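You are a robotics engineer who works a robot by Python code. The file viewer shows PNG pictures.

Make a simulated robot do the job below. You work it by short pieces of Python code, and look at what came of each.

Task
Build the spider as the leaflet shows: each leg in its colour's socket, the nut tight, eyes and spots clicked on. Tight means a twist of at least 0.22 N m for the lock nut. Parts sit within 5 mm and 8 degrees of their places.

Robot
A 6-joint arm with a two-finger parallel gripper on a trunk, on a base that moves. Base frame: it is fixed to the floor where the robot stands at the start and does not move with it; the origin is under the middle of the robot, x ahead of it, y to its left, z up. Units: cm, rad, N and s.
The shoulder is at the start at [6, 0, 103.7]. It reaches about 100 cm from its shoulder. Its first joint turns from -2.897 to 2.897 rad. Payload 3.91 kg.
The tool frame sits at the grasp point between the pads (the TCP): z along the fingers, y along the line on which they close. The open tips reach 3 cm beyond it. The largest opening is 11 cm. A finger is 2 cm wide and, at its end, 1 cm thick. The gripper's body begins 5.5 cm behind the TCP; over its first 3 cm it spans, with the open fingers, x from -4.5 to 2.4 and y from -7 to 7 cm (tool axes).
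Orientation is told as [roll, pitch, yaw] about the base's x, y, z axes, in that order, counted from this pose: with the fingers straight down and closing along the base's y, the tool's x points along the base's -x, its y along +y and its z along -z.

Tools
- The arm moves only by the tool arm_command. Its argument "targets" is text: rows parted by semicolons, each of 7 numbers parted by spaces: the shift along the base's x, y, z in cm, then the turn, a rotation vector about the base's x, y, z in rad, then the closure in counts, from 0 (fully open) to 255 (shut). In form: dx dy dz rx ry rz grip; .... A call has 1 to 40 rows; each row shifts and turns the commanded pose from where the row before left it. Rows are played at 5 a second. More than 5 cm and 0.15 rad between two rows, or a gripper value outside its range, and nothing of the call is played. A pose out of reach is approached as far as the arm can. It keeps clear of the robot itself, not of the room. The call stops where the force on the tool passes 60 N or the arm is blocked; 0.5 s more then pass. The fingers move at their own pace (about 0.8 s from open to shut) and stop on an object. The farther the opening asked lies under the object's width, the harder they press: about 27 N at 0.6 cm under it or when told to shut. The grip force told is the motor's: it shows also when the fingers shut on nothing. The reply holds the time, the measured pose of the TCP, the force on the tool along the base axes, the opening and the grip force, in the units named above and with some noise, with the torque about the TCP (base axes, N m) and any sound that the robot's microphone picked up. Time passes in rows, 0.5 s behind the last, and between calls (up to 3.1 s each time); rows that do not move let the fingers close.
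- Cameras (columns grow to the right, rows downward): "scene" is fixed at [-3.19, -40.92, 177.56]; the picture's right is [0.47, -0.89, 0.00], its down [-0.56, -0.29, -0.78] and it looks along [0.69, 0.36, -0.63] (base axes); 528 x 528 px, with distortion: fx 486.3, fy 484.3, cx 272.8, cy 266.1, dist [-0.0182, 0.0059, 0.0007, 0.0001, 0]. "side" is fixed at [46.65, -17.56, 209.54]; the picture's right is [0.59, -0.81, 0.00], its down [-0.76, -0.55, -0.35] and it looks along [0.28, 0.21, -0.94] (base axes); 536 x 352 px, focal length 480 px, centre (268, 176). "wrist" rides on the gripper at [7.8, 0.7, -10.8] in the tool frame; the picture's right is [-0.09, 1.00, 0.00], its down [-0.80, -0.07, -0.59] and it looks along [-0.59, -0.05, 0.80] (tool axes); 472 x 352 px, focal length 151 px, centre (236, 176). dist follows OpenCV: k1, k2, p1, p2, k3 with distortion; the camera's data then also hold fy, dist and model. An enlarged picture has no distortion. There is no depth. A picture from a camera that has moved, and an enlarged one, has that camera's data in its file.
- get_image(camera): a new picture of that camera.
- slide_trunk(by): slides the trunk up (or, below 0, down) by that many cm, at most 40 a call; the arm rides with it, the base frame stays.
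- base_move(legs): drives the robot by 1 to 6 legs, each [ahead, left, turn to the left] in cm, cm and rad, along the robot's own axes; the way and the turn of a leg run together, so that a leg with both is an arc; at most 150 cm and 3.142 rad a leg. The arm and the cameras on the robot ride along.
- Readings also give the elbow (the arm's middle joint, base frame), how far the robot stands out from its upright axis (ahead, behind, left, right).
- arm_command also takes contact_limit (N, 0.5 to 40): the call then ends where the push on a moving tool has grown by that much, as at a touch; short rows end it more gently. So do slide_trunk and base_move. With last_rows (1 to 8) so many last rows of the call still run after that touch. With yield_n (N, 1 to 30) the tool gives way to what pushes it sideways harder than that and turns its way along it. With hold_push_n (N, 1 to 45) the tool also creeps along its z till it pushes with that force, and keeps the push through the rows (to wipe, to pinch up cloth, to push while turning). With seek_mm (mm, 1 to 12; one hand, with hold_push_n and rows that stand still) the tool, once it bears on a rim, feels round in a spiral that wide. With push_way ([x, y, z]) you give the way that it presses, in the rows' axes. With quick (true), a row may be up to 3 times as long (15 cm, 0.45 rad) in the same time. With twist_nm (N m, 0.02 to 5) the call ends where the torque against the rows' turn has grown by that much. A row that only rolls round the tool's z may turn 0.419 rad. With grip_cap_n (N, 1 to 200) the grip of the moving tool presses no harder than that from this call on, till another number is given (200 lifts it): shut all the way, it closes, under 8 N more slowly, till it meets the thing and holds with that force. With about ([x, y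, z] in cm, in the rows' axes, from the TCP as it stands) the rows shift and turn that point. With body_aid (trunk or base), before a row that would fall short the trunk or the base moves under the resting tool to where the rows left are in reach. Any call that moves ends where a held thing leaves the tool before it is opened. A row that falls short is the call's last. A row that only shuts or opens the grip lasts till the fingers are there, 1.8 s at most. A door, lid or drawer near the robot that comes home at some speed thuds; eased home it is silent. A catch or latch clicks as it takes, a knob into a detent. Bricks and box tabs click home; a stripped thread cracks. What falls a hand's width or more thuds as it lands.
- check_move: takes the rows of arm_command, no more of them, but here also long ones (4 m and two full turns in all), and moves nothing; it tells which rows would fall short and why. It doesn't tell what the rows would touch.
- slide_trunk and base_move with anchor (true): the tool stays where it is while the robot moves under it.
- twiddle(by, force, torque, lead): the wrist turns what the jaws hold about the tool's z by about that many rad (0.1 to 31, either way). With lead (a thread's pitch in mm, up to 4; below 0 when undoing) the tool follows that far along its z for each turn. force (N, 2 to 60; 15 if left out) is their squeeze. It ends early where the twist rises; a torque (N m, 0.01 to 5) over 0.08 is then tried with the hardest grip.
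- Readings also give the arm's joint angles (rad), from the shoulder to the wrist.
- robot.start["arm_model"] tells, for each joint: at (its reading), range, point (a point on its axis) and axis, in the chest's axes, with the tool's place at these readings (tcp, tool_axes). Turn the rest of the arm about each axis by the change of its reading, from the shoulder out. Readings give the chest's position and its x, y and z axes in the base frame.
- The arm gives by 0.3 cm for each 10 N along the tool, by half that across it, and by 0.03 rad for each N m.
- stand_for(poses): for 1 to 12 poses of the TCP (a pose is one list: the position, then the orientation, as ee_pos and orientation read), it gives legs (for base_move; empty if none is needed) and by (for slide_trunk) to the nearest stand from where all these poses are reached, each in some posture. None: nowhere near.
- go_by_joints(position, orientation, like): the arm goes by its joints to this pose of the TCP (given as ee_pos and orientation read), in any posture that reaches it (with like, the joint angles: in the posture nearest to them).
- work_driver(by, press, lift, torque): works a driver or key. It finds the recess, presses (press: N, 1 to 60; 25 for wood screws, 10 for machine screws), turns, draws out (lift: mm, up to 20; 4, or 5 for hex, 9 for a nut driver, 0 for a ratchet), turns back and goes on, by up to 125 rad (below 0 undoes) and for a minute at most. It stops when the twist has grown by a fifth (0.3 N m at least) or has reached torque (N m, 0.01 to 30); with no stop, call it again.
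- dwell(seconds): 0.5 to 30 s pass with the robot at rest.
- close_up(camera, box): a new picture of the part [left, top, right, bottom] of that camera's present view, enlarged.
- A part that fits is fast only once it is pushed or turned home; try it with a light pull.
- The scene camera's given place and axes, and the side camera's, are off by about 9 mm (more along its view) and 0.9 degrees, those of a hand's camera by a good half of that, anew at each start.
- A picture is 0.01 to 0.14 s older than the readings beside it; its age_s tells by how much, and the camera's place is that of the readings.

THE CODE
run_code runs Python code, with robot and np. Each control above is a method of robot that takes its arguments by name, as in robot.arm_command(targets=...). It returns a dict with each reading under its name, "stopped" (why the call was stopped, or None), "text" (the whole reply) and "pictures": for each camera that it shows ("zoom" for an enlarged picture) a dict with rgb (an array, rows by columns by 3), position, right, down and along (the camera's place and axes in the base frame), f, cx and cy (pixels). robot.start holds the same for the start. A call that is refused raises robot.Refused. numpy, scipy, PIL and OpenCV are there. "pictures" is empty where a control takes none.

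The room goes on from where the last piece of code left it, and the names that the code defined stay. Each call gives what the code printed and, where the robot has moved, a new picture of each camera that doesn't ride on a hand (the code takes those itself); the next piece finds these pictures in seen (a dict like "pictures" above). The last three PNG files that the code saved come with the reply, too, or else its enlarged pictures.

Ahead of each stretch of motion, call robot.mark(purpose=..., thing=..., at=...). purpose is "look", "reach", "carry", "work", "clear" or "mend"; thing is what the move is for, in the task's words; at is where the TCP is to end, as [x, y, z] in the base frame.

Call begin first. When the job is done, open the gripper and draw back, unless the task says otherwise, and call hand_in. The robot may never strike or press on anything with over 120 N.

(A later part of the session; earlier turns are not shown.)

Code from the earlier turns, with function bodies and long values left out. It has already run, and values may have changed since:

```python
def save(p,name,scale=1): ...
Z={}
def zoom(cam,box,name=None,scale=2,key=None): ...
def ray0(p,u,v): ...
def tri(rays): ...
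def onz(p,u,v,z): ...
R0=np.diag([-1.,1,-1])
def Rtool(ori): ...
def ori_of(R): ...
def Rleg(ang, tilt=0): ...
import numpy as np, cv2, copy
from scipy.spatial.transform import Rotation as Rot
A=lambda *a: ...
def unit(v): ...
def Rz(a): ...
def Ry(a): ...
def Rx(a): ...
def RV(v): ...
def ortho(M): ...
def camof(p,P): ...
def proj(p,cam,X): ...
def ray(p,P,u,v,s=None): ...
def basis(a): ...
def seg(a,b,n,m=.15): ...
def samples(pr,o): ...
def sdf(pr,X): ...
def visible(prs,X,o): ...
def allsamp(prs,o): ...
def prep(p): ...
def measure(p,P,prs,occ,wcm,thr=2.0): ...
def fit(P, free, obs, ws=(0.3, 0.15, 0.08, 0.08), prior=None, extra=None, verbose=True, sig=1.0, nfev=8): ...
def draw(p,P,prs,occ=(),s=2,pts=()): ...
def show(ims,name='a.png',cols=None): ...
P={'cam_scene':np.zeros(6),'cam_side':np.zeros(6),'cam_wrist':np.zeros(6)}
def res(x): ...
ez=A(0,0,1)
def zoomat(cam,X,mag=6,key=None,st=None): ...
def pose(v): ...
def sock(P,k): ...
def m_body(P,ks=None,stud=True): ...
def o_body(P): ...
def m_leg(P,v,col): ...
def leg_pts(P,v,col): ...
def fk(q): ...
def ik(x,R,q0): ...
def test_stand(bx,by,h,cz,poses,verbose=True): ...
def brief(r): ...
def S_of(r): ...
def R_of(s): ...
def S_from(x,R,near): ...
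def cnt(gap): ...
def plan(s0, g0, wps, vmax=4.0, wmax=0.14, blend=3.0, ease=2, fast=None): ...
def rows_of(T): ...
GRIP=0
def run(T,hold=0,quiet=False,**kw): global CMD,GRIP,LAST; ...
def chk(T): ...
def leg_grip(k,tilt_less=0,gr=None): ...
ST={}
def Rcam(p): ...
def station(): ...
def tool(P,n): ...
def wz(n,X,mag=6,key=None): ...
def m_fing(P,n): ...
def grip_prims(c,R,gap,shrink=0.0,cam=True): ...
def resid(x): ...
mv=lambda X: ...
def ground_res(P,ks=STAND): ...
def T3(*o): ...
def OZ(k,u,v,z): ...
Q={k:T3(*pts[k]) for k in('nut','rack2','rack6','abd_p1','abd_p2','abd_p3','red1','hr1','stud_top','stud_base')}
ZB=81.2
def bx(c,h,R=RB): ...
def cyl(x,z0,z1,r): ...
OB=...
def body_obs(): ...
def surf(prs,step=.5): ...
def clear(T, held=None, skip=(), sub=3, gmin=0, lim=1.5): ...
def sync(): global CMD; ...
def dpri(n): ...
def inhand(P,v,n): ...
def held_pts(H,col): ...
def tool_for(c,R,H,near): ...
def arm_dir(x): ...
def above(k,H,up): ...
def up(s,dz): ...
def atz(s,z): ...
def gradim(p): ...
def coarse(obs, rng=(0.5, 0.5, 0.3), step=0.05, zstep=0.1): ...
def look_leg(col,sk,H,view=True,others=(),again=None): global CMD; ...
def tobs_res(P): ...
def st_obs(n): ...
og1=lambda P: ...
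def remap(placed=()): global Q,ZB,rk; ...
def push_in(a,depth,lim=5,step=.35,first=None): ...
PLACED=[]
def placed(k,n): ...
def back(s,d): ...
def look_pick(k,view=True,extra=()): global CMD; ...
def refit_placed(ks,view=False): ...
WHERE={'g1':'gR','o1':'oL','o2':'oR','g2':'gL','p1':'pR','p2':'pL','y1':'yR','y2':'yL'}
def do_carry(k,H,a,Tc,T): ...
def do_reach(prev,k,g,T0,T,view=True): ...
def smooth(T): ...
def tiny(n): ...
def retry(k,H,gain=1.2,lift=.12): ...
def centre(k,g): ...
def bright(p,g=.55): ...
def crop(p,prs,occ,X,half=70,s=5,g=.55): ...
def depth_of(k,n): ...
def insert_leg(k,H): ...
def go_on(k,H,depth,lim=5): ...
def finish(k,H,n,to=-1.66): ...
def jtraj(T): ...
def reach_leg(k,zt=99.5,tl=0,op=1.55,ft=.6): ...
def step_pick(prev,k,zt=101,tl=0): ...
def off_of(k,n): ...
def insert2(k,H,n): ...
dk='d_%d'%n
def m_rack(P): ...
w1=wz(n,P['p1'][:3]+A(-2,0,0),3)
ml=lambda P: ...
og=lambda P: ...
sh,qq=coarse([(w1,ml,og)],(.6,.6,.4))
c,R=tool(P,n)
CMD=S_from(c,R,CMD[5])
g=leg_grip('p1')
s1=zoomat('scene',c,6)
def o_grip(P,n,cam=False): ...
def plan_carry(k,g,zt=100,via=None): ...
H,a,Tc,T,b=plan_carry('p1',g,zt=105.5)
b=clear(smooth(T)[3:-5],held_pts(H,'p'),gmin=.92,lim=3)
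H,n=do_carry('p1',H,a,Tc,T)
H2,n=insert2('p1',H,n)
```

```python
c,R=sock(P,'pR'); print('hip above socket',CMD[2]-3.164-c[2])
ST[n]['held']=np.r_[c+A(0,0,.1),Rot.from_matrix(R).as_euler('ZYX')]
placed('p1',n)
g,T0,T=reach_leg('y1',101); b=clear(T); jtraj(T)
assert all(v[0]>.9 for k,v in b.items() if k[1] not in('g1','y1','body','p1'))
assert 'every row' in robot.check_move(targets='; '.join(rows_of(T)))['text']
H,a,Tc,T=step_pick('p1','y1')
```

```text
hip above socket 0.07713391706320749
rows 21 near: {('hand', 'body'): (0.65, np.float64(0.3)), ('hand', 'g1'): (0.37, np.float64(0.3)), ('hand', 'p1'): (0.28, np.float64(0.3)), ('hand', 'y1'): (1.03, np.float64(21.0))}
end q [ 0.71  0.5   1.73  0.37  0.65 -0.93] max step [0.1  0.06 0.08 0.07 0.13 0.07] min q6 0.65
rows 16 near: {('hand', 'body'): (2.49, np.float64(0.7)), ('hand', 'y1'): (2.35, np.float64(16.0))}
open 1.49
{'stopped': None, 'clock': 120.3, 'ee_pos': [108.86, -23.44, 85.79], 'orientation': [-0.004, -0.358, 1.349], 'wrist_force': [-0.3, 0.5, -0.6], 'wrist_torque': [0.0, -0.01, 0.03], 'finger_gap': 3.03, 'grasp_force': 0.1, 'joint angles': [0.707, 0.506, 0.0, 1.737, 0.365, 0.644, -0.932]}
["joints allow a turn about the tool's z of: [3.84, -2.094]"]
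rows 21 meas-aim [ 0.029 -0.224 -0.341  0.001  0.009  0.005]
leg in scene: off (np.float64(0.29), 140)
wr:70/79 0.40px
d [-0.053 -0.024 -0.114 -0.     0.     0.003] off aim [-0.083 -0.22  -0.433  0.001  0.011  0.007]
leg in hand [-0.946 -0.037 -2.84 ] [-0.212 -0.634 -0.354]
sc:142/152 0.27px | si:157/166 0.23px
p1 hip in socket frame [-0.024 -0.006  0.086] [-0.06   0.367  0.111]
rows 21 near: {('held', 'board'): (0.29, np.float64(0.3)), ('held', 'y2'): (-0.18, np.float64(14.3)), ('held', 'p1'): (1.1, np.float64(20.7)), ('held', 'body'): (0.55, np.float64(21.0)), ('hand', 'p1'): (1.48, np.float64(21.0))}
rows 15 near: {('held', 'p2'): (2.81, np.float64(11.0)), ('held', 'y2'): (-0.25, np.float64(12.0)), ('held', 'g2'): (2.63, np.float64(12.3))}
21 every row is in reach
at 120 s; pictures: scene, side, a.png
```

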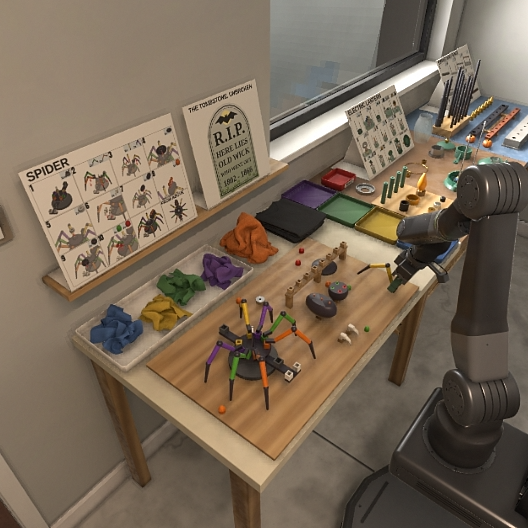

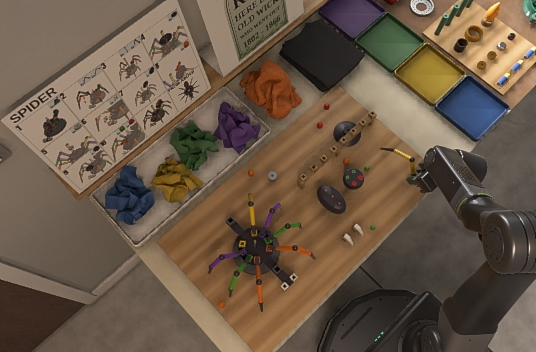

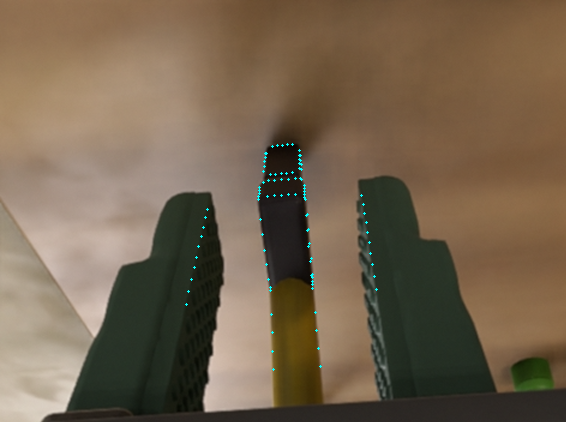

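```python
Q['head']=(Q['hr1']+Q['hr2']+Q['hg1']+Q['hg2'])/4
for k,X in dict(cap=Q['cap'],nut=Q['nut'],abd=Q['abd_p2']-A(0,0,3),head=Q['head']-A(0,0,2),fang=(Q['fang1']+Q['fang2'])/2-A(0,1,1),spot1=Q['spot1'],spot2=Q['spot2'],spot3=Q['spot3'],red=(Q['red1']+Q['red2'])/2,grn1=Q['grn1'],grn2=Q['grn2']).items():
    zoomat('scene',X,6,k+'_sc'); zoomat('side',X,6,k+'_sd')
g=leg_grip('y1'); H,a,Tc,T,b=plan_carry('y1',g,zt=105.5); b=clear(smooth(T)[3:-5],held_pts(H,'y'),gmin=.92,lim=3)
assert all(v[0]>1.2 for v in b.values())
assert 'every row' in robot.check_move(targets='; '.join(rows_of(T)))['text']
H,n=do_carry('y1',H,a,Tc,T)
```

```text
rows 23 near: {('held', 'board'): (0.29, np.float64(0.3)), ('held', 'p1'): (1.1, np.float64(22.7)), ('held', 'body'): (0.55, np.float64(23.0)), ('hand', 'p1'): (1.48, np.float64(23.0))}
rows 17 near: {('held', 'y2'): (2.55, np.float64(13.3))}
gap 0.9 26.6 [0.7, 0.6, 0.3] None
{'stopped': None, 'clock': 127.3, 'ee_pos': [63.85, 5.49, 93.85], 'orientation': [-0.007, -0.006, 2.028], 'wrist_force': [-1.3, 0.0, 0.6], 'wrist_torque': [-0.04, 0.01, 0.05], 'finger_gap': 0.89, 'grasp_force': 27.0, 'joint angles': [-0.445, 0.684, 0.0, 1.178, -0.005, 1.271, -0.194]}
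["joints allow a turn about the tool's z of: [3.142, -2.793]"]
rows 23 meas-aim [-0.081 -0.004  0.3   -0.007 -0.006 -0.004]
wr:124/141 0.37px | wr:344/385 0.34px
coarse [-0.05 -0.15  0.  ] 1.17 body in scene 0.39 d [ 0.045  0.181  0.044 -0.002  0.    -0.002]
wr:49/61 0.63px | wr:63/66 0.49px | sc:140/142 0.27px
in hand [-1.257 -0.01  -3.396] [-0.503  0.079  0.021] sd [0.004 0.006 0.015]
peg end in socket frame [ 0.146 -0.156  0.732] turn [-0.801 -0.095 -0.383]
off aim [ 0.084  0.087  0.431 -0.005 -0.003 -0.007]
at 127 s; pictures: scene, side, a.png
```

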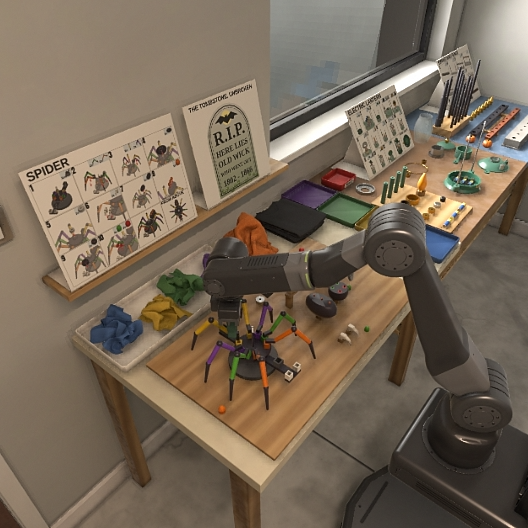

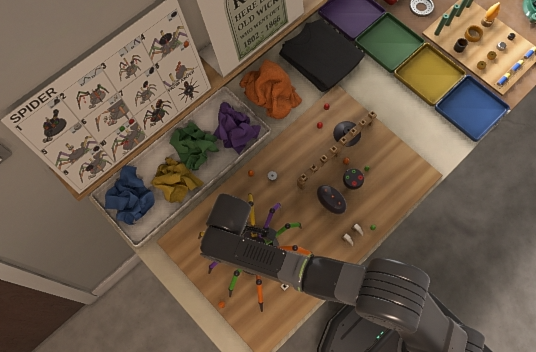

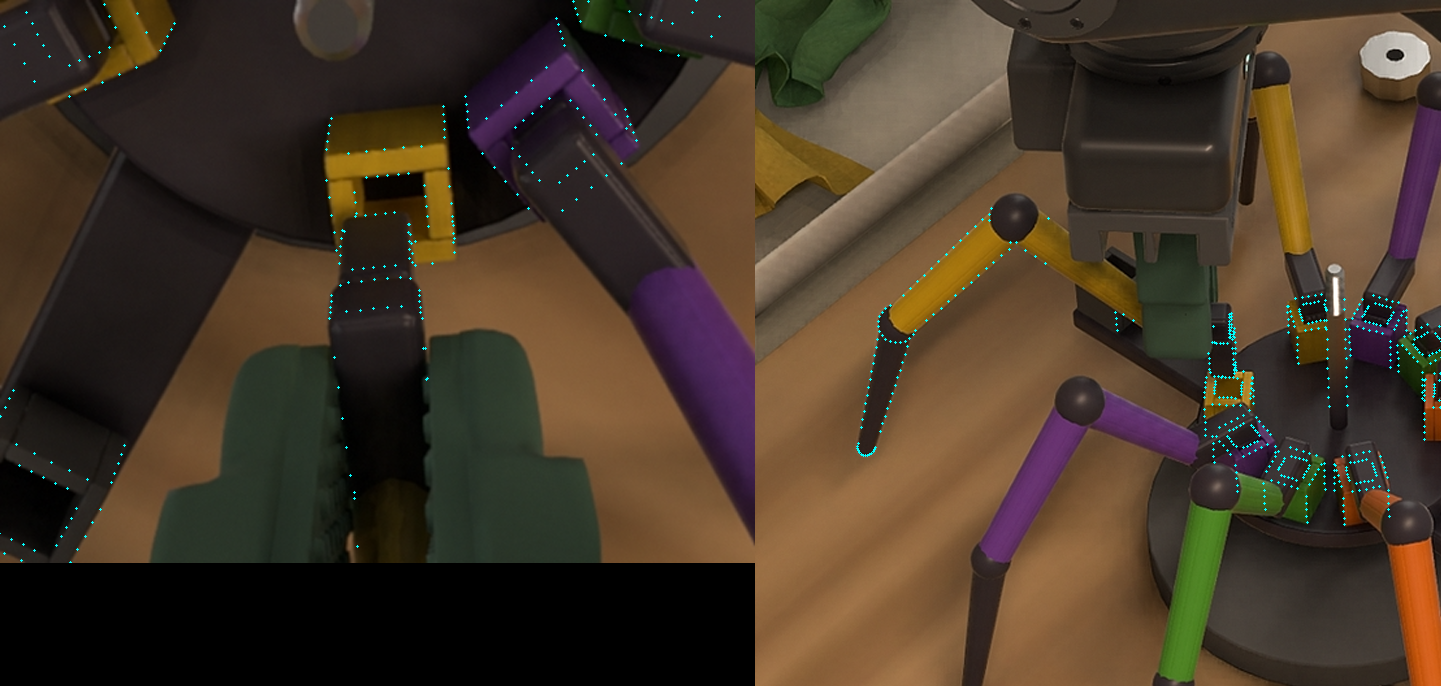

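```python
H2,n=insert2('y1',H,n)
c,R=sock(P,'yR'); print('hip above socket',CMD[2]+H[0][2]-c[2]); NY=n
up2=lambda p,s,g=.6:cv2.resize(bright(p,g)['rgb'],None,fx=s,fy=s,interpolation=cv2.INTER_CUBIC)
show([up2(Z['cap_sc'],2)[230:830,150:900],up2(Z['cap_sd'],2)[:,200:900]],'b.png')
```

```text
wr:125/136 0.51px | wr:340/383 0.30px
coarse [-0.1  -0.15  0.  ] 1.18 body in scene 0.37 d [ 0.111  0.17   0.004 -0.     0.001 -0.003]
wr:51/61 0.74px | wr:56/66 0.42px | sc:144/148 0.35px
in hand [-1.259 -0.002 -3.403] [-0.152  0.103 -0.085] sd [0.004 0.006 0.015]
peg end in socket frame [ 0.045 -0.014  0.129] turn [ 0.573  0.053 -0.078]
None [-1.6, -2.4, 4.1] [63.98, 5.37, 91.77] 0.89
wr:125/137 0.57px | wr:347/381 0.31px
coarse [-0.1 -0.1 -0.1] 1.16 body in scene 0.27 d [ 0.085  0.128  0.069 -0.    -0.    -0.001]
wr:31/42 0.82px | wr:37/47 0.36px | sc:120/124 0.30px
in hand [-1.276 -0.011 -3.52 ] [-0.097 -0.24  -0.439] sd [0.005 0.007 0.019]
peg end in socket frame [-0.026 -0.007 -1.653] turn [ 0.775 -0.198 -0.423]
hip above socket 0.12835382287231312
at 130 s; pictures: scene, side, a.png, b.png
```

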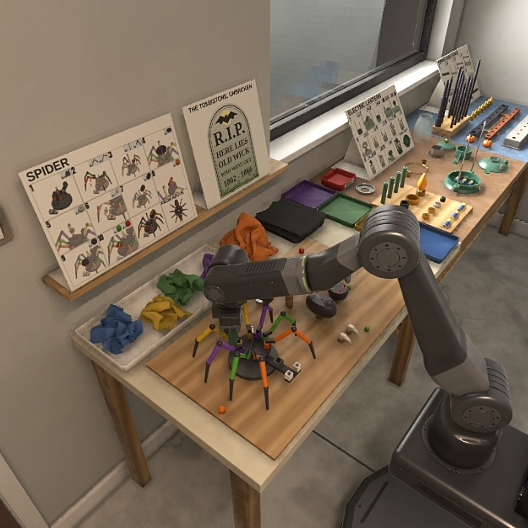

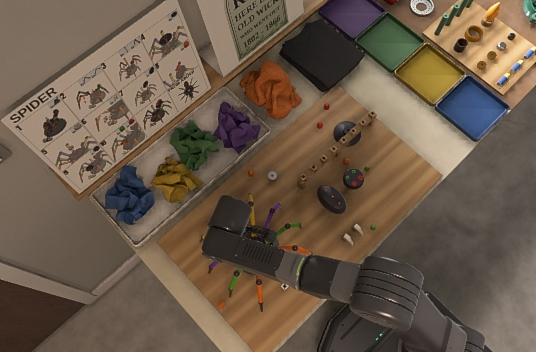

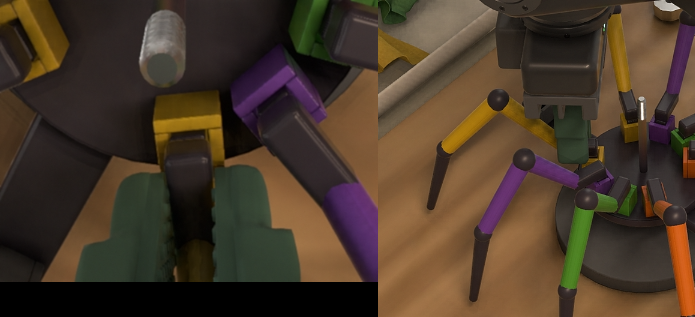

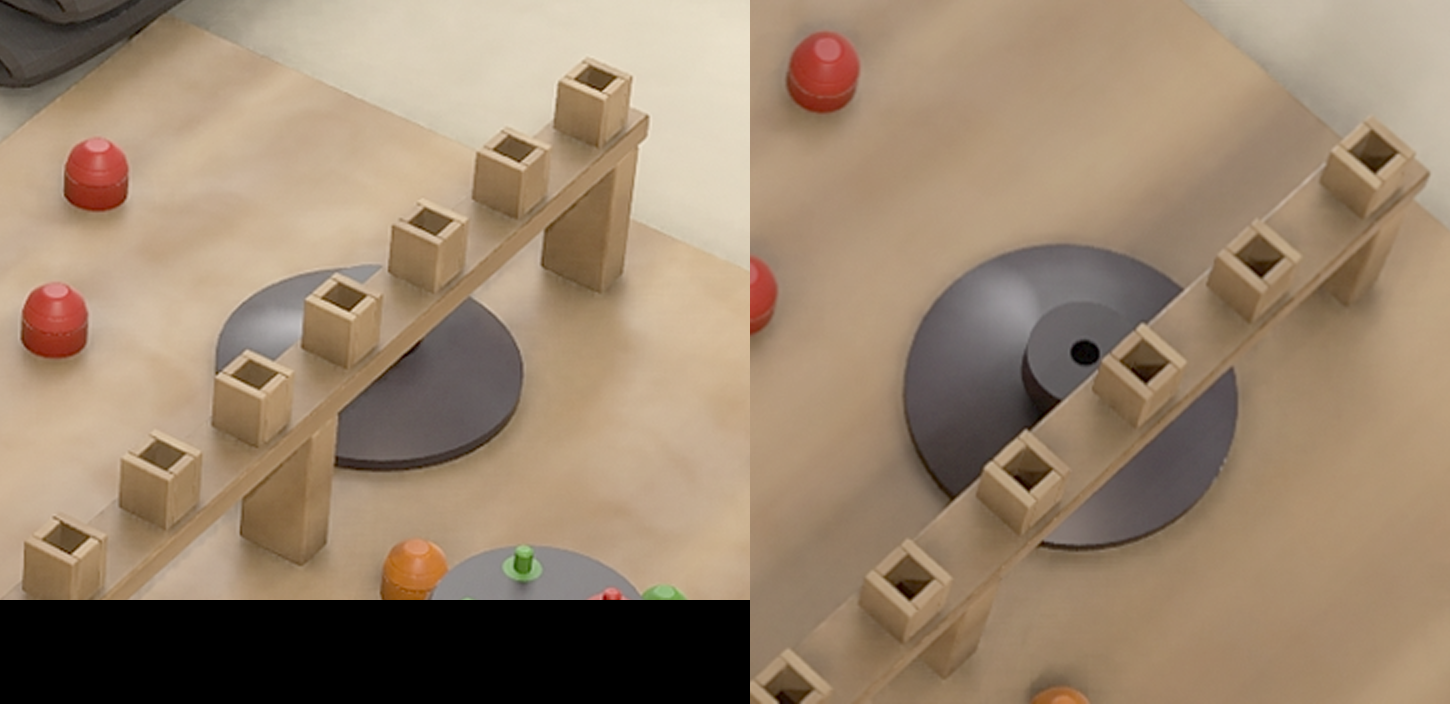

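```python
P['rail']=A(1.45,.5,1.0,1.1)  # drop from socket top to rail top, thickness, half width, overhang
def m_rail(P):
    v=P['rack']; R=Rz(v[3]); r=P['rail']; c=v[:3]+R[:,0]*v[4]*3.5-A(0,0,r[0]+r[1]/2)
    return [('box',c,R,A(v[4]*3.5+r[3],r[2],r[1]/2),.05,30)]
def posts(P):
    v=P['rack']; R=Rz(v[3]); return [bx([*(v[:3]+R[:,0]*v[4]*i)[:2],83.5],[.62,.9,2.35],R) for i in(0,3.5,7)]
fit(P,['rail'],[(Z[k],m_rail,lambda P:m_rack(P)+posts(P)) for k in('cap_sc','cap_sd','cap_w')],ws=(.3,.15,.08),prior={'rail':(P['rail'].copy(),.3)}); print(P['rail'])
P['cap']=A(109.9,-.1,ZB,0,0,0); P['cp']=A(4.15,.3,1.4,1.2,2.8,.36)  # rim r, rim h, knob r, knob foot, knob top, bore r
def m_cap(P,v=None,top=True):
    c,R=pose(P['cap'] if v is None else v); z=R[:,2]; k=P['cp']
    o=[('circ',c,z,k[0],64),('circ',c+z*k[1],z,k[0],64),('cone',c,c+z*k[1],k[0],k[0],0),('cone',c+z*k[1],c+z*k[3],k[0],k[2],0),('cone',c+z*k[3],c+z*k[4],k[2],k[2],6)]
    if top: o+=[('circ',c+z*k[4],z,k[2],40),('circ',c+z*k[4],z,k[5],20)]
    return o
ocr=lambda P:m_rack(P)+m_rail(P)+posts(P)+o_grip(P,Z['cap_w']['st'])
ob=[(Z[k],m_cap,ocr if k=='cap_w' else (lambda P:m_rack(P)+m_rail(P)+posts(P))) for k in('cap_sc','cap_sd','cap_w')]
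fit(P,[('cap',[0,1]),('cp',[0,1,2,4,5])],ob,ws=(.4,.25,.15,.08),prior={'cp':(P['cp'].copy(),.3)}); print(P['cap'],P['cp'])
v=P['rack']; print('cap in rack frame',Rz(v[3]).T@(P['cap'][:3]-v[:3]))
show([draw(bright(p),P,m_cap(P)+m_rail(P),oc(P)[:8],2)[sl] for (p,_,oc),sl in zip(ob,[np.s_[350:780,300:800],np.s_[180:610,300:800],np.s_[100:530,430:930]])],'a.png')
```

```text
sc:184/229 0.33px | si:86/93 0.20px | wr:118/143 0.51px
[1.492 0.273 0.999 1.434]
sc:74/79 0.27px | si:129/134 0.20px | wr:68/87 0.40px
[110.163   0.125  81.156   0.      0.      0.   ] [4.099 0.264 1.403 1.2   2.487 0.339]
cap in rack frame [21.1    2.064 -6.661]
at 130 s; pictures: a.png
```

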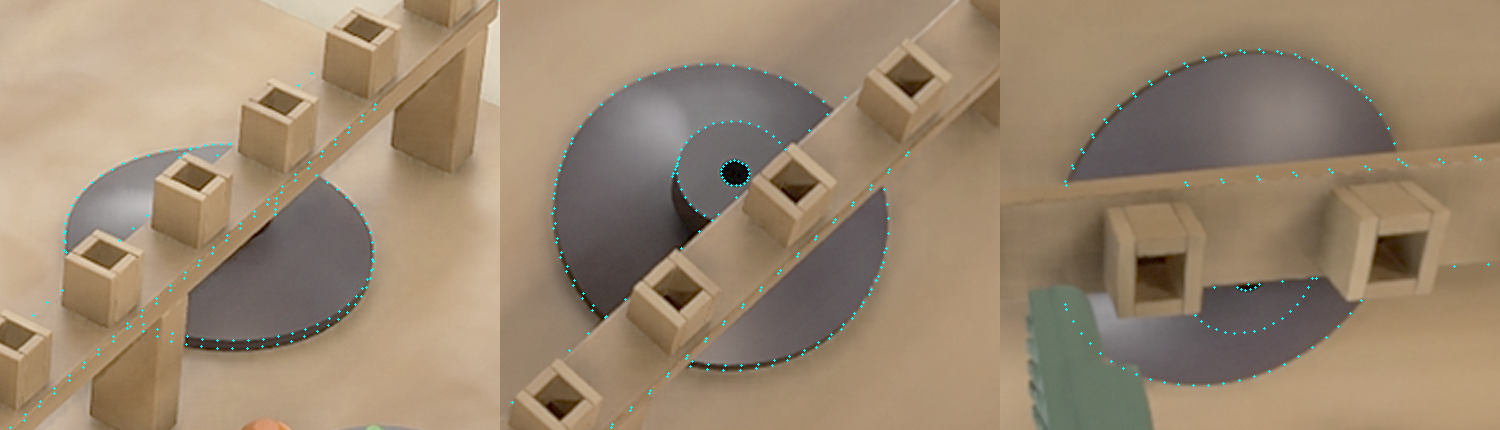

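```python
P['stud']=A(*P['body'][:2],93.5,.2,.3,.1)
def m_stud(P):
    s=P['stud']; c=s[:3]; b=A(*P['body'][:3])
    return [('circ',c,ez,s[3],16),('cone',c-ez*2,c-ez*s[5],s[4],s[4],8)]
sts=[n for n in ST if 'w2' in ST[n]]
ob=[(ST[n][w],m_stud,None) for n in sts for w in('w1',)]+[(Z['b_sc'],m_stud,None),(Z['b_sd'],m_stud,None)]
fit(P,[('stud',range(5))],ob,ws=(.1,.05,.04),verbose=False); print(P['stud'],P['body'])
# nut
P['nut']=A(*Q['nut'][:2],ZB,0,0,0); P['np']=A(1.25,1.35,.33)
def m_nut(P,v=None,N=10):
    c,R=pose(P['nut'] if v is None else v); k=P['np']; z=R[:,2]; r=k[0]/np.cos(np.pi/N); V=[c+R@A(r*np.cos((i+.5)*2*np.pi/N),r*np.sin((i+.5)*2*np.pi/N),0) for i in range(N)]
    return [('line',V[i]+z*k[1],V[(i+1)%N]+z*k[1],4) for i in range(N)]+[('line',V[i],V[(i+1)%N],3) for i in range(N)]+[('circ',c+z*k[1],z,k[2],16),('cone',c,c+z*k[1],k[0],k[0],0)]
show([crop(Z['nut_sc'],[],[],Q['nut'],45,6,.8),crop(Z['nut_sd'],[],[],Q['nut'],45,6,.8),crop(ST[sts[3]]['w1'],m_stud(P),[],P['stud'][:3],45,6,.8)],'a.png')
c,R=sock(P,'yR'); ST[NY]['held']=np.r_[c+A(0,0,.1),Rot.from_matrix(R).as_euler('ZYX')]; placed('y1',NY)
OB['rack']=[(p[0],*p[1:]) for p in m_rack(P)]+[bx(m_rail(P)[0][1]-A(0,0,.12),[15.4,1.0,.27],Rz(P['rack'][3]))]+posts(P)
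OB['cap']=[p for p in m_cap(P) if p[0]=='cone']
RK=Rz(P['rack'][3]); yk=P['rack'][3]+np.pi/2
gc=np.r_[P['cap'][:3]+RK@A(0,.45,1.4+3),0,0,yk]; pre=gc+np.r_[RK@A(0,1.1,.8),0,0,0]
T0=np.array([np.r_[CMD,GRIP],np.r_[CMD,cnt(1.55)]])
T=plan(CMD,cnt(1.55),[(atz(CMD,101),cnt(1.7),4),(atz(pre,97)+np.r_[RK@A(0,.8,0),0,0,0],cnt(4.6),5),(pre,cnt(4.6))]); b=clear(T); chk(T)
b=clear(np.array([np.r_[pre,cnt(4.6)],np.r_[gc,cnt(4)]]))
```

```text
[66.086  1.157 93.776  0.218  0.299  0.1  ] [66.086  1.161 86.391 -1.755  0.     0.   ]
rows 18 near: {('hand', 'body'): (0.95, np.float64(0.3)), ('hand', 'p1'): (0.32, np.float64(0.3)), ('hand', 'y1'): (0.28, np.float64(0.3)), ('hand', 'cap'): (0.96, np.float64(18.0))}
18 every row is in reach
rows 1 near: {('hand', 'rack'): (0.46, np.float64(1.0)), ('hand', 'cap'): (0.2, np.float64(1.0)), ('hand', 'board'): (1.4, np.float64(1.0))}
at 130 s; pictures: scene, side, a.png
```

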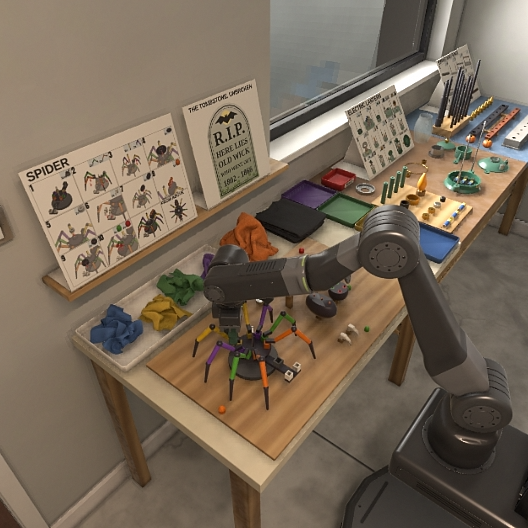

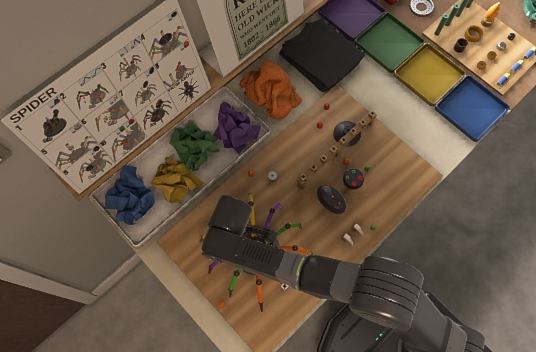

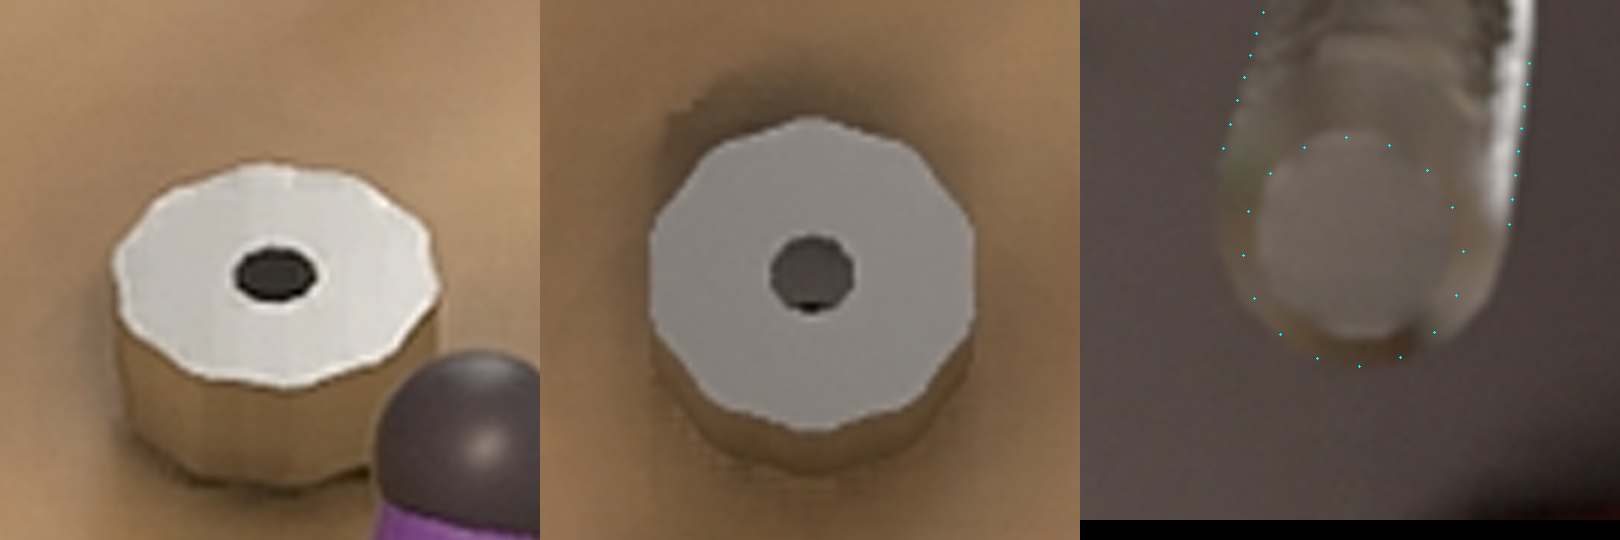

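```python
P['bd'][6]=7.25; P['bd'][7]=.3; OB['body']=body_obs()
robot.mark(purpose='clear',thing='yellow leg',at=list(atz(CMD,101)[:3]))
r=run(T0,quiet=True); print(r['finger_gap'])
robot.mark(purpose='reach',thing='cap',at=list(gc[:3]))
r=run(T)
def locate(n,obs,rng=(.6,.6,.4),sdp=.15):
    global CMD
    dk='d_%d'%n; P[dk]=np.zeros(6); sh,qq=coarse(obs,rng); P[dk][:3]=-sh
    fit(P,[dk],obs,ws=(.1,.06,.05),prior={dk:(np.zeros(6),[sdp,sdp,sdp,.003,.003,.003])})
    c,R=tool(P,n); CMD=S_from(c,R,CMD[5]); print('coarse',sh,round(qq,2),'d',P[dk])
n=sync(); w1=wz(n,P['cap'][:3]+A(0,-1,4),2.2)
ml=lambda P:m_cap(P)+m_rack(P)+m_rail(P); og=lambda P:o_grip(P,n)+posts(P)
locate(n,[(w1,ml,og)]); print(CMD-pre)
refit_placed(['y1'])
s1=zoomat('scene',CMD[:3],6); show([draw(w1,P,ml(P),og(P),1.6),draw(s1,P,ml(P)+m_fing(P,n),o_grip(P,n,True),1.2)],'a.png')
```

```text
1.54
{'stopped': None, 'clock': 135.8, 'ee_pos': [110.21, 1.82, 85.95], 'orientation': [-0.004, -0.005, 1.391], 'wrist_force': [0.3, 0.7, 0.9], 'wrist_torque': [-0.01, 0.0, 0.04], 'finger_gap': 4.62, 'grasp_force': 0.0, 'joint angles': [0.34, 0.939, 0.0, 0.948, -0.003, 1.246, -0.344]}
["joints allow a turn about the tool's z of: [3.316, -2.618]"]
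rows 18 meas-aim [-0.236  0.171 -0.406 -0.004 -0.005  0.004]
wr:301/332 0.33px
coarse [ 0.1   0.15 -0.2 ] 1.25 d [-0.127 -0.123  0.201  0.    -0.001 -0.003]
[-0.159 -0.143 -0.272 -0.005 -0.004  0.   ]
sc:160/166 0.36px | si:166/167 0.35px
y1 hip in socket frame [-0.027 -0.035  0.14 ] [0.587 0.937 0.174]
at 136 s; pictures: scene, side, a.png
```

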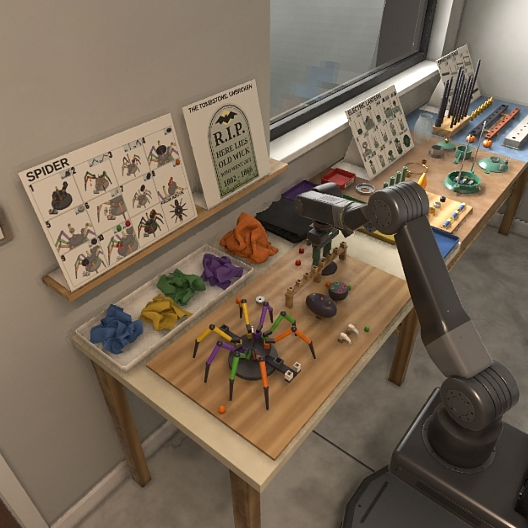

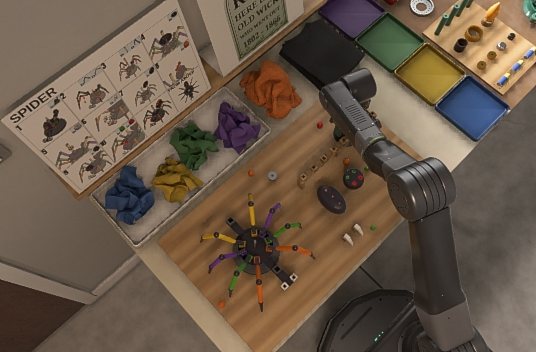

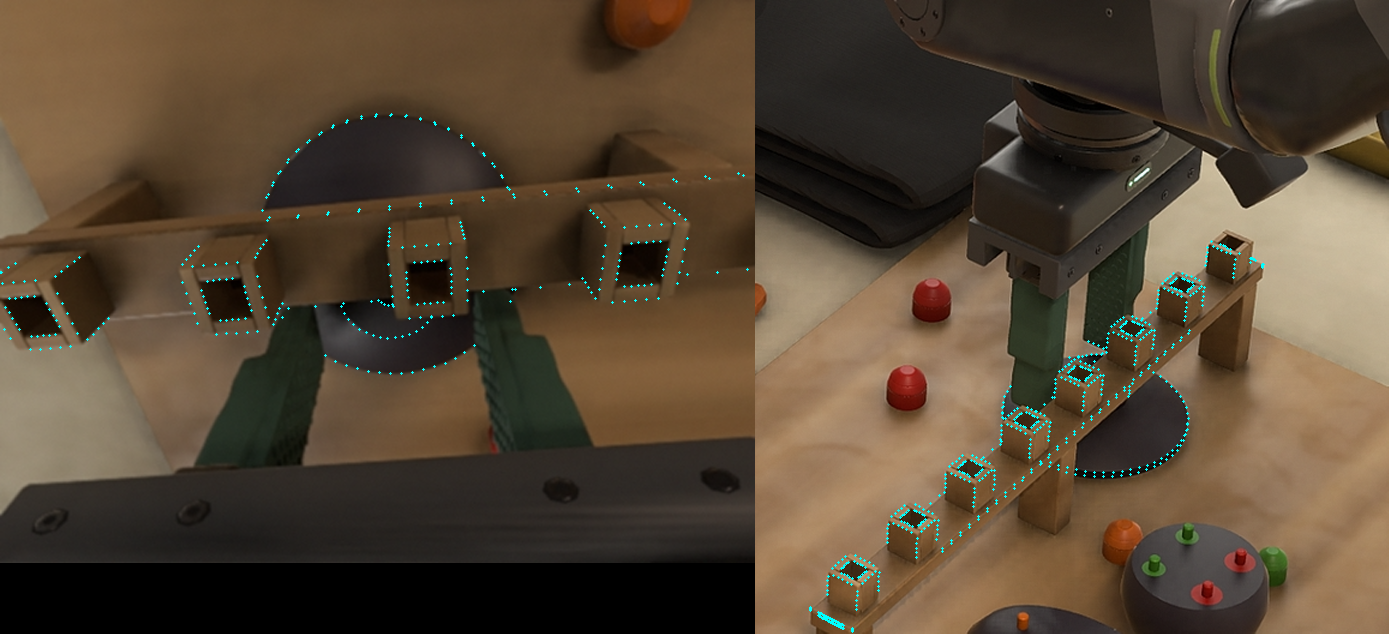

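```python
r=run(np.array([np.r_[CMD,GRIP],np.r_[(CMD+gc)/2,cnt(4.2)],np.r_[gc,cnt(3.8)]]),contact_limit=6,quiet=True); print(r['stopped'],r['wrist_force']); assert not r['stopped']
r=run(np.array([np.r_[CMD,GRIP],np.r_[CMD,255]]),hold=1)
Hc=((R_of(gc)@R0).T@(P['cap'][:3]-gc[:3]),np.eye(3)); print(Hc[0])
capp=surf([p for p in m_cap(P,np.zeros(6)) if p[0]=='cone'],.5); hp=(capp+Hc[0])@R0
STUD=A(*P['body'][:2],93.7)
def over_stud(H,up_,yaw): return tool_for(STUD+A(0,0,up_),Rz(yaw),H,yaw)
ac=over_stud(Hc,.7,np.radians(79.5)); 
w1_=gc+np.r_[RK@A(0,.5,.6),0,0,0]; w2_=gc+np.r_[RK@A(.2,4.1,1.6),0,0,0]; w3_=atz(w2_,102)
T=plan(gc,255,[(w1_,255,.6),(w2_,255,1.0),(w3_,255,7),(atz(ac,102),255,2.5),(ac,255)],vmax=3.6); del OB['cap']
b=clear(T,hp,gmin=2.8); b=clear(smooth(T),hp,gmin=2.8); print(T[:5,:3]-gc[:3])
```

```text
None [0.0, -0.6, -0.2]
{'stopped': None, 'clock': 137.7, 'ee_pos': [110.37, 0.71, 85.34], 'orientation': [0.003, -0.001, 1.392], 'wrist_force': [0.1, 0.5, 0.2], 'wrist_torque': [-0.02, -0.01, 0.02], 'finger_gap': 2.7, 'grasp_force': 27.2, 'joint angles': [0.351, 0.93, 0.0, 0.983, 0.002, 1.229, -0.354]}
['mean force: [-0.41, -0.21, 0.46]', "joints allow a turn about the tool's z of: [3.316, -2.618]"]
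rows 2 meas-aim [ 0.125  0.143 -0.216  0.003 -0.001  0.005]
[-0.45 -0.   -4.4 ]
rows 20 near: {('hand', 'rack'): (0.77, np.float64(0.3)), ('held', 'board'): (0.24, np.float64(0.3)), ('held', 'red1'): (0.99, np.float64(2.3)), ('held', 'rack'): (1.07, np.float64(3.0))}
rows 22 near: {('hand', 'rack'): (0.66, np.float64(0.3)), ('held', 'board'): (0.15, np.float64(0.3)), ('held', 'red1'): (1.2, np.float64(2.7)), ('held', 'rack'): (0.58, np.float64(3.3))}
[[0.    0.    0.   ]
 [0.192 0.902 0.71 ]
 [0.731 3.111 1.351]
 [0.946 3.994 4.468]
 [0.946 3.994 8.011]]
at 138 s; pictures: scene, side
```

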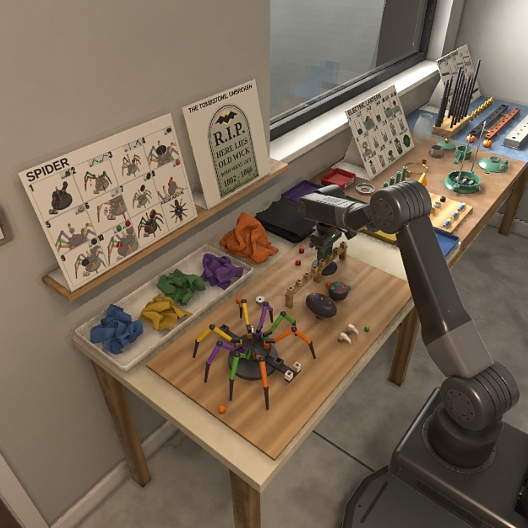

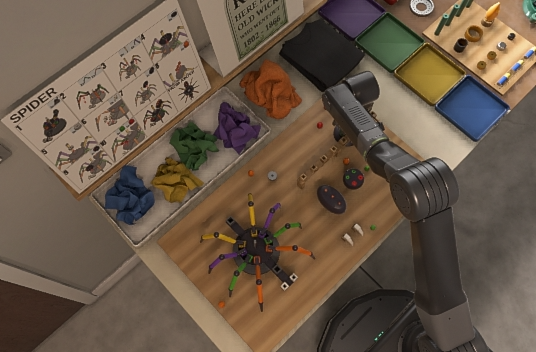

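```python
rel=lambda x,y,z: np.r_[gc+np.r_[RK@A(x,y,z),0,0,0],255]
Ta=np.array([rel(0,0,0),rel(0,.4,.45),rel(.05,1.4,.9),rel(.1,2.6,1.3),rel(.2,3.7,1.8),rel(.3,4.3,3.0)])
Tb=plan(Ta[-1][:6],255,[(atz(Ta[-1][:6],102),255,7),(atz(ac,102),255,2.5),(ac,255)],vmax=3.8,ease=1)
T=np.r_[Ta,Tb[1:]]; b=clear(smooth(T),hp,gmin=2.8)
robot.mark(purpose='carry',thing='cap',at=list(up(ac,-5.1)[:3]))
r=run(T); assert not r['stopped']
def m_legs(P): return [p for k in PLACED for p in m_leg(P,P[k],k)]
def m_spider(P): return m_body(P)+m_legs(P)
def look_part(mod,H,Xw,magw=4,Xs=None,fixed=m_spider,occ=o_body,pri=(.15,.15,.2,.3,.02,.02),free=(0,1,2,4,5),view=True,rng=(.3,.3,.3),wide=1.7,vs=(1.6,1.3),use_side=False):
    # locate the hand against the spider, then the held part against the hand
    global CMD
    n=sync(); dk='d_%d'%n
    def setheld():
        c,R=tool(P,n); Rl=R@R0; P['held']=np.r_[c+Rl@H[0],Rot.from_matrix(Rl@H[1]).as_euler('ZYX')]; return c,R,Rl
    c,R,Rl=setheld(); x=P['held'][:3]
    w1=wz(n,x+Rl@Xw,magw); w2=wz(n,x+Rl@A(-2,0,0),wide); s1=zoomat('scene',x if Xs is None else x+Xs,6)
    ml=lambda P:mod(P,P['held']); ob=lambda P:o_grip(P,n)+ml(P)+occ(P)
    locate(n,[(w1,fixed,ob),(w2,fixed,ob)],(.5,.5,.3))
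    c,R,Rl=setheld(); pr0=P['held'].copy(); ho=[(w1,ml,lambda P:o_grip(P,n)+fixed(P)),(s1,ml,lambda P:o_grip(P,n,True)+fixed(P))]
    sh,q=coarse(ho,rng); P['held'][:3]+=sh
    sd=fit(P,[('held',free)],ho,ws=(.15,.08,.05),prior={'held':(pr0,pri)})
    x,Rh=pose(P['held']); Hn=(Rl.T@(x-c),Rl.T@Rh); print('in hand',Hn[0],np.degrees(Rot.from_matrix(Hn[1]).as_euler('xyz')),'sd',sd[:3].round(3))
    ST[n].update(w1=w1,w2=w2,s1=s1,held=P['held'].copy())
    if view: show([draw(bright(w1,.75),P,ml(P)+fixed(P),o_grip(P,n)+occ(P),vs[0]),draw(s1,P,ml(P)+fixed(P),o_grip(P,n,True)+occ(P),vs[1])],'a.png')
    return Hn,n
Hc2,n=look_part(m_cap,Hc,A(-1,0,1),3.2)
print('cap bottom - stud top',P['held'][:3]-STUD,np.degrees(P['held'][3:]),CMD-ac)
```

```text
rows 24 near: {('hand', 'board'): (1.5, np.float64(0.3)), ('hand', 'rack'): (0.55, np.float64(0.3)), ('held', 'board'): (0.1, np.float64(0.3)), ('held', 'red1'): (0.94, np.float64(4.7)), ('held', 'rack'): (1.15, np.float64(6.3))}
{'stopped': None, 'clock': 143.2, 'ee_pos': [66.36, 1.79, 98.67], 'orientation': [0.001, 0.001, 1.392], 'wrist_force': [0.2, -0.5, -0.3], 'wrist_torque': [-0.03, 0.0, 0.0], 'finger_gap': 2.7, 'grasp_force': 27.2, 'joint angles': [-0.417, 0.559, 0.0, 1.237, 0.002, 1.346, 0.412]}
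["joints allow a turn about the tool's z of: [2.443, -3.316]"]
rows 22 meas-aim [ 0.192  0.186 -0.13   0.001  0.001  0.004]
wr:412/471 0.45px | wr:805/904 0.42px
coarse [-0.05 -0.15  0.1 ] 1.05 d [ 0.049  0.203  0.008 -0.004  0.002  0.001]
wr:129/148 0.50px | sc:121/136 0.40px
in hand [-0.355 -0.022 -4.433] [-0.174 -0.136  0.   ] sd [0.006 0.006 0.01 ]
cap bottom - stud top [0.291 0.376 0.682] [79.667  0.265 -0.065] [0.265 0.316 0.012 0.002 0.007 0.003]
at 143 s; pictures: scene, side, a.png
```

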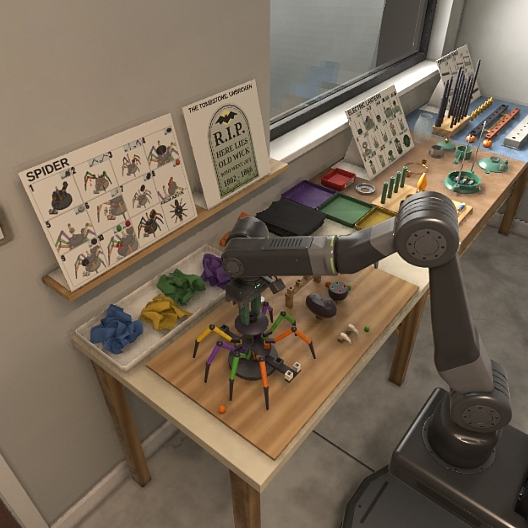

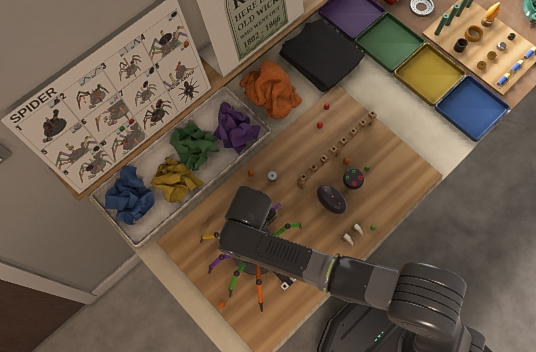

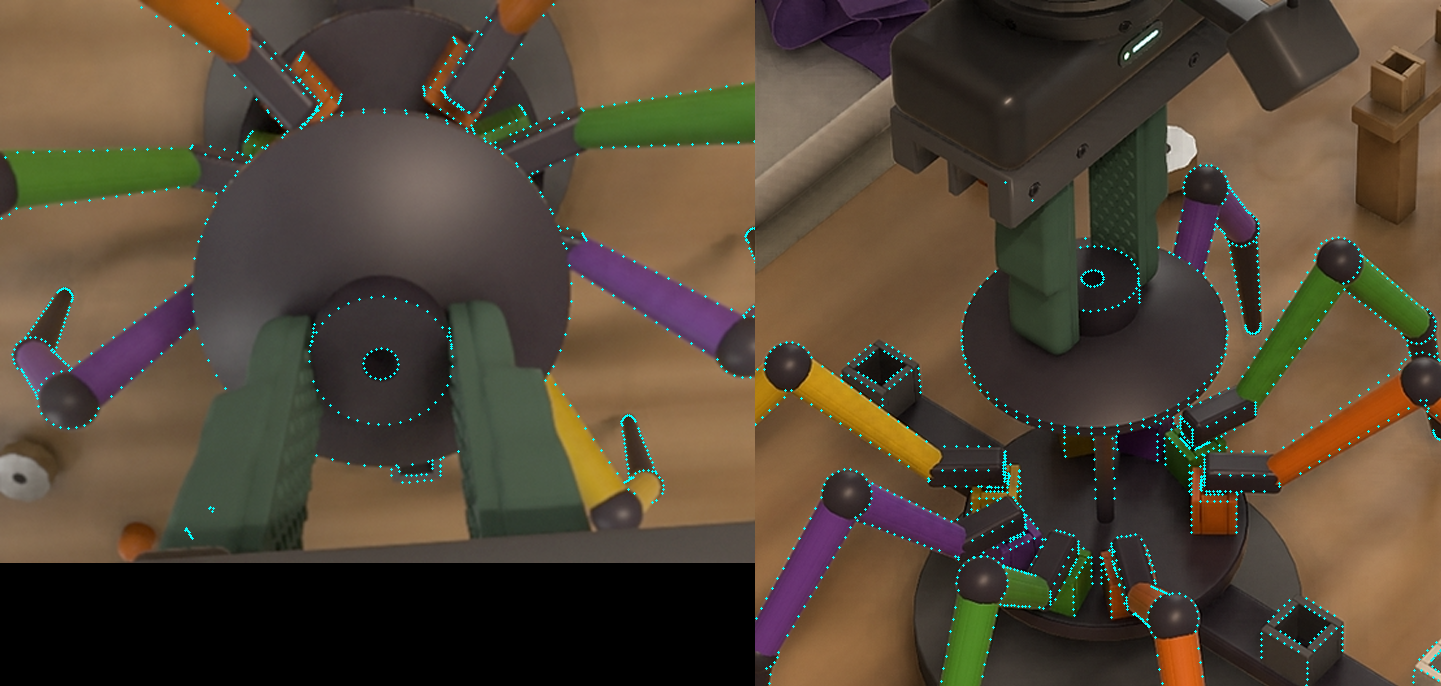

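```python
d=STUD+A(0,0,.25)-P['held'][:3]; a=CMD+np.r_[d,0,0,0]
r=run(np.array([np.r_[s,255] for s in(CMD.copy(),up(a,.2),a)]),contact_limit=4,quiet=True); print(r['stopped'],r['wrist_force'])
Hc2,n=look_part(m_cap,Hc2,A(-1,0,1),3.2,view=False); tiny(n)
print('cap bottom - stud top',P['held'][:3]-STUD,np.degrees(P['held'][3:]),CMD-a)
d=STUD-P['held'][:3]
if np.abs(d[:2]).max()<.15:
    a=CMD+A(d[0],d[1],-.03,0,0,0); D=P['held'][2]-89.26+.3; S=[CMD.copy(),a]+[up(a,-x) for x in np.r_[.2,.45,.75,np.linspace(1.2,D,8)]]
    r=run(np.array([np.r_[s,255] for s in S]),contact_limit=7)
    Hc3,n=look_part(m_cap,Hc2,A(-1,0,1),3.2); print(P['held'][:3]-STUD,P['held'][2],np.degrees(P['held'][3:]))
```

```text
None [0.2, -0.8, -1.2]
wr:384/431 0.43px | wr:771/875 0.46px
coarse [-0.  -0.1  0.1] 1.08 d [ 0.016  0.227 -0.001 -0.005  0.002 -0.001]
wr:133/148 0.42px | sc:114/136 0.46px
in hand [-0.345 -0.025 -4.451] [-0.221 -0.117  0.   ] sd [0.006 0.006 0.01 ]
cap bottom - stud top [ 0.012 -0.072  0.314] [79.687  0.293 -0.12 ] [ 0.007 -0.081  0.083 -0.     0.     0.   ]
{'stopped': "stopped in row 9: the force on the tool changed by as much as was asked; the commanded pose now lies on the row's line, as far along as the tool got", 'clock': 146.2, 'ee_pos': [65.92, 1.51, 96.32], 'orientation': [0.001, 0.001, 1.392], 'wrist_force': [1.1, -0.6, -1.3], 'wrist_torque': [0.02, -0.02, 0.0], 'finger_gap': 2.7, 'grasp_force': 27.1, 'joint angles': [-0.424, 0.574, 0.0, 1.286, 0.002, 1.281, 0.421]}
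["joints allow a turn about the tool's z of: [2.443, -3.316]", "stopped in row 9: the force on the tool changed by as much as was asked; the commanded pose now lies on the row's line, as far along as the tool got"]
rows 12 meas-aim [-0.217 -0.025  2.942 -0.001 -0.006  0.001]
wr:289/328 0.40px | wr:733/818 0.42px
coarse [-0.1 -0.1  0.1] 1.04 d [ 0.098  0.161 -0.036 -0.005  0.003  0.   ]
wr:127/148 0.40px | sc:120/136 0.41px
in hand [-0.348 -0.026 -4.442] [-0.205 -0.039  0.   ] sd [0.006 0.006 0.011]
[-0.07   0.033 -1.722] 91.9775905081732 [79.662  0.377 -0.151]
at 146 s; pictures: scene, side, a.png
```

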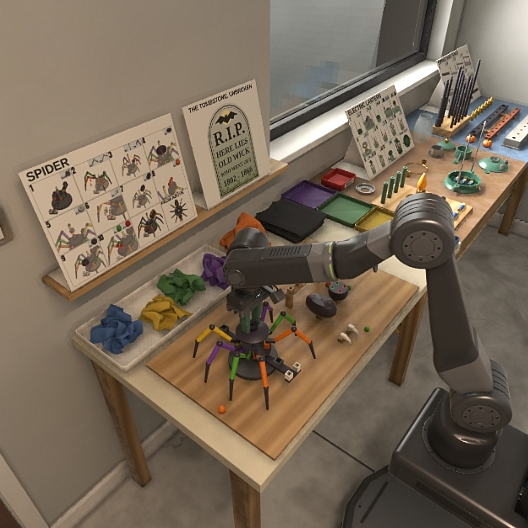

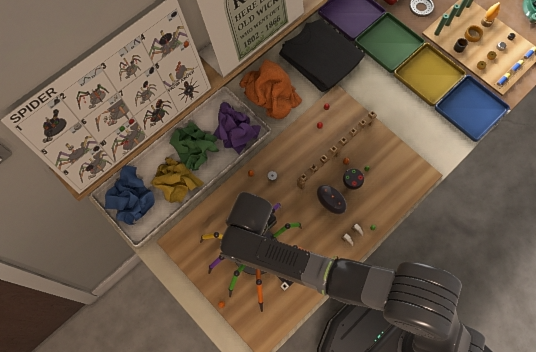

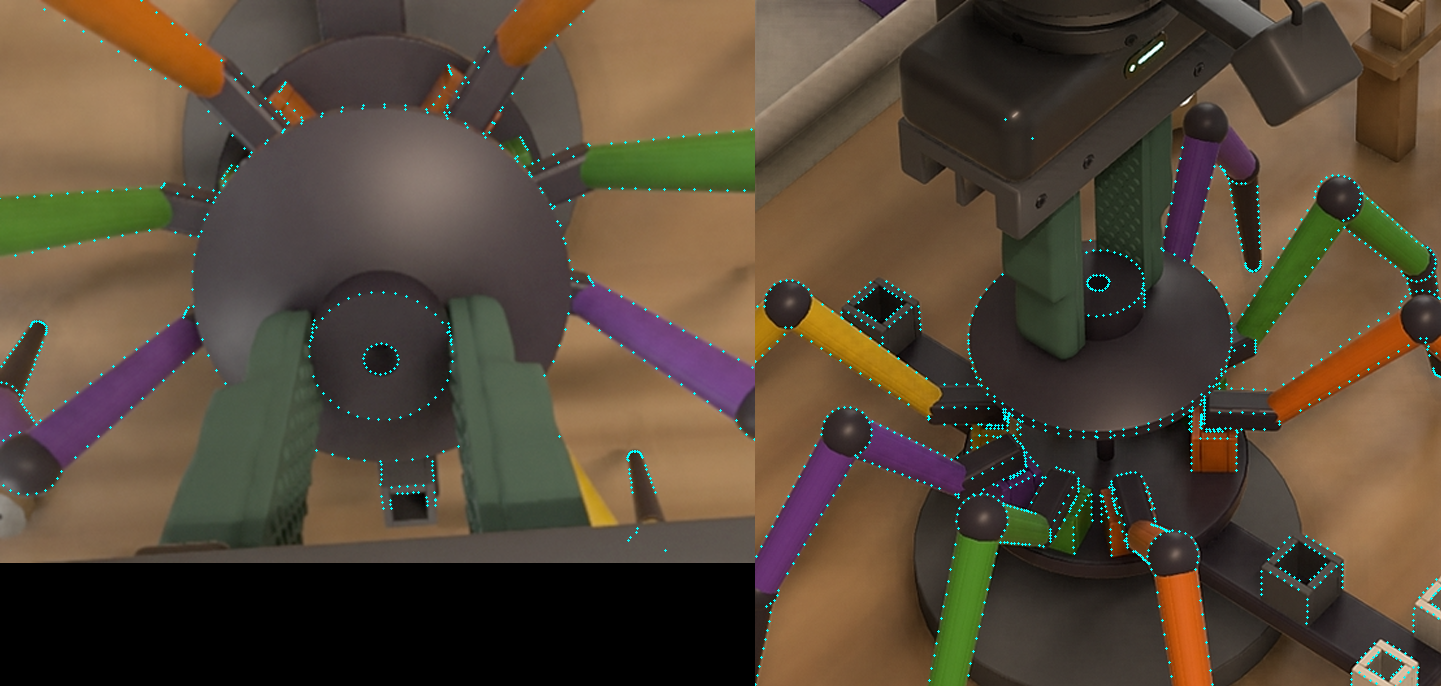

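```python
a=CMD+A(.07,-.03,-.2,0,0,0); D=P['held'][2]-.2-89.26+.15; S=[CMD.copy(),a]+[up(a,-x) for x in np.linspace(0,D,8)[1:]]
r=run(np.array([np.r_[s,255] for s in S]),contact_limit=10)
Hc3,n=look_part(m_cap,Hc2,A(-1,0,1),3.2); print(P['held'][:3]-STUD,P['held'][2],np.degrees(P['held'][3:]))
```

```text
{'stopped': None, 'clock': 148.2, 'ee_pos': [65.98, 1.41, 93.8], 'orientation': [0.001, -0.002, 1.392], 'wrist_force': [1.1, 2.7, 6.7], 'wrist_torque': [0.03, -0.02, 0.02], 'finger_gap': 2.7, 'grasp_force': 27.3, 'joint angles': [-0.426, 0.599, 0.0, 1.328, 0.0, 1.213, 0.421]}
["joints allow a turn about the tool's z of: [2.443, -3.316]"]
rows 8 meas-aim [-0.153 -0.133  0.251  0.    -0.009  0.002]
wr:182/203 0.50px | wr:645/708 0.41px
coarse [-0.05 -0.1  -0.1 ] 1.13 d [ 0.05   0.174  0.103 -0.004  0.001 -0.001]
wr:117/140 0.39px | sc:109/126 0.70px
in hand [-0.343 -0.026 -4.428] [-0.213 -0.126  0.   ] sd [0.006 0.006 0.012]
[-0.056 -0.032 -4.297] 89.40299651695372 [79.643  0.119 -0.126]
at 148 s; pictures: scene, side, a.png
```

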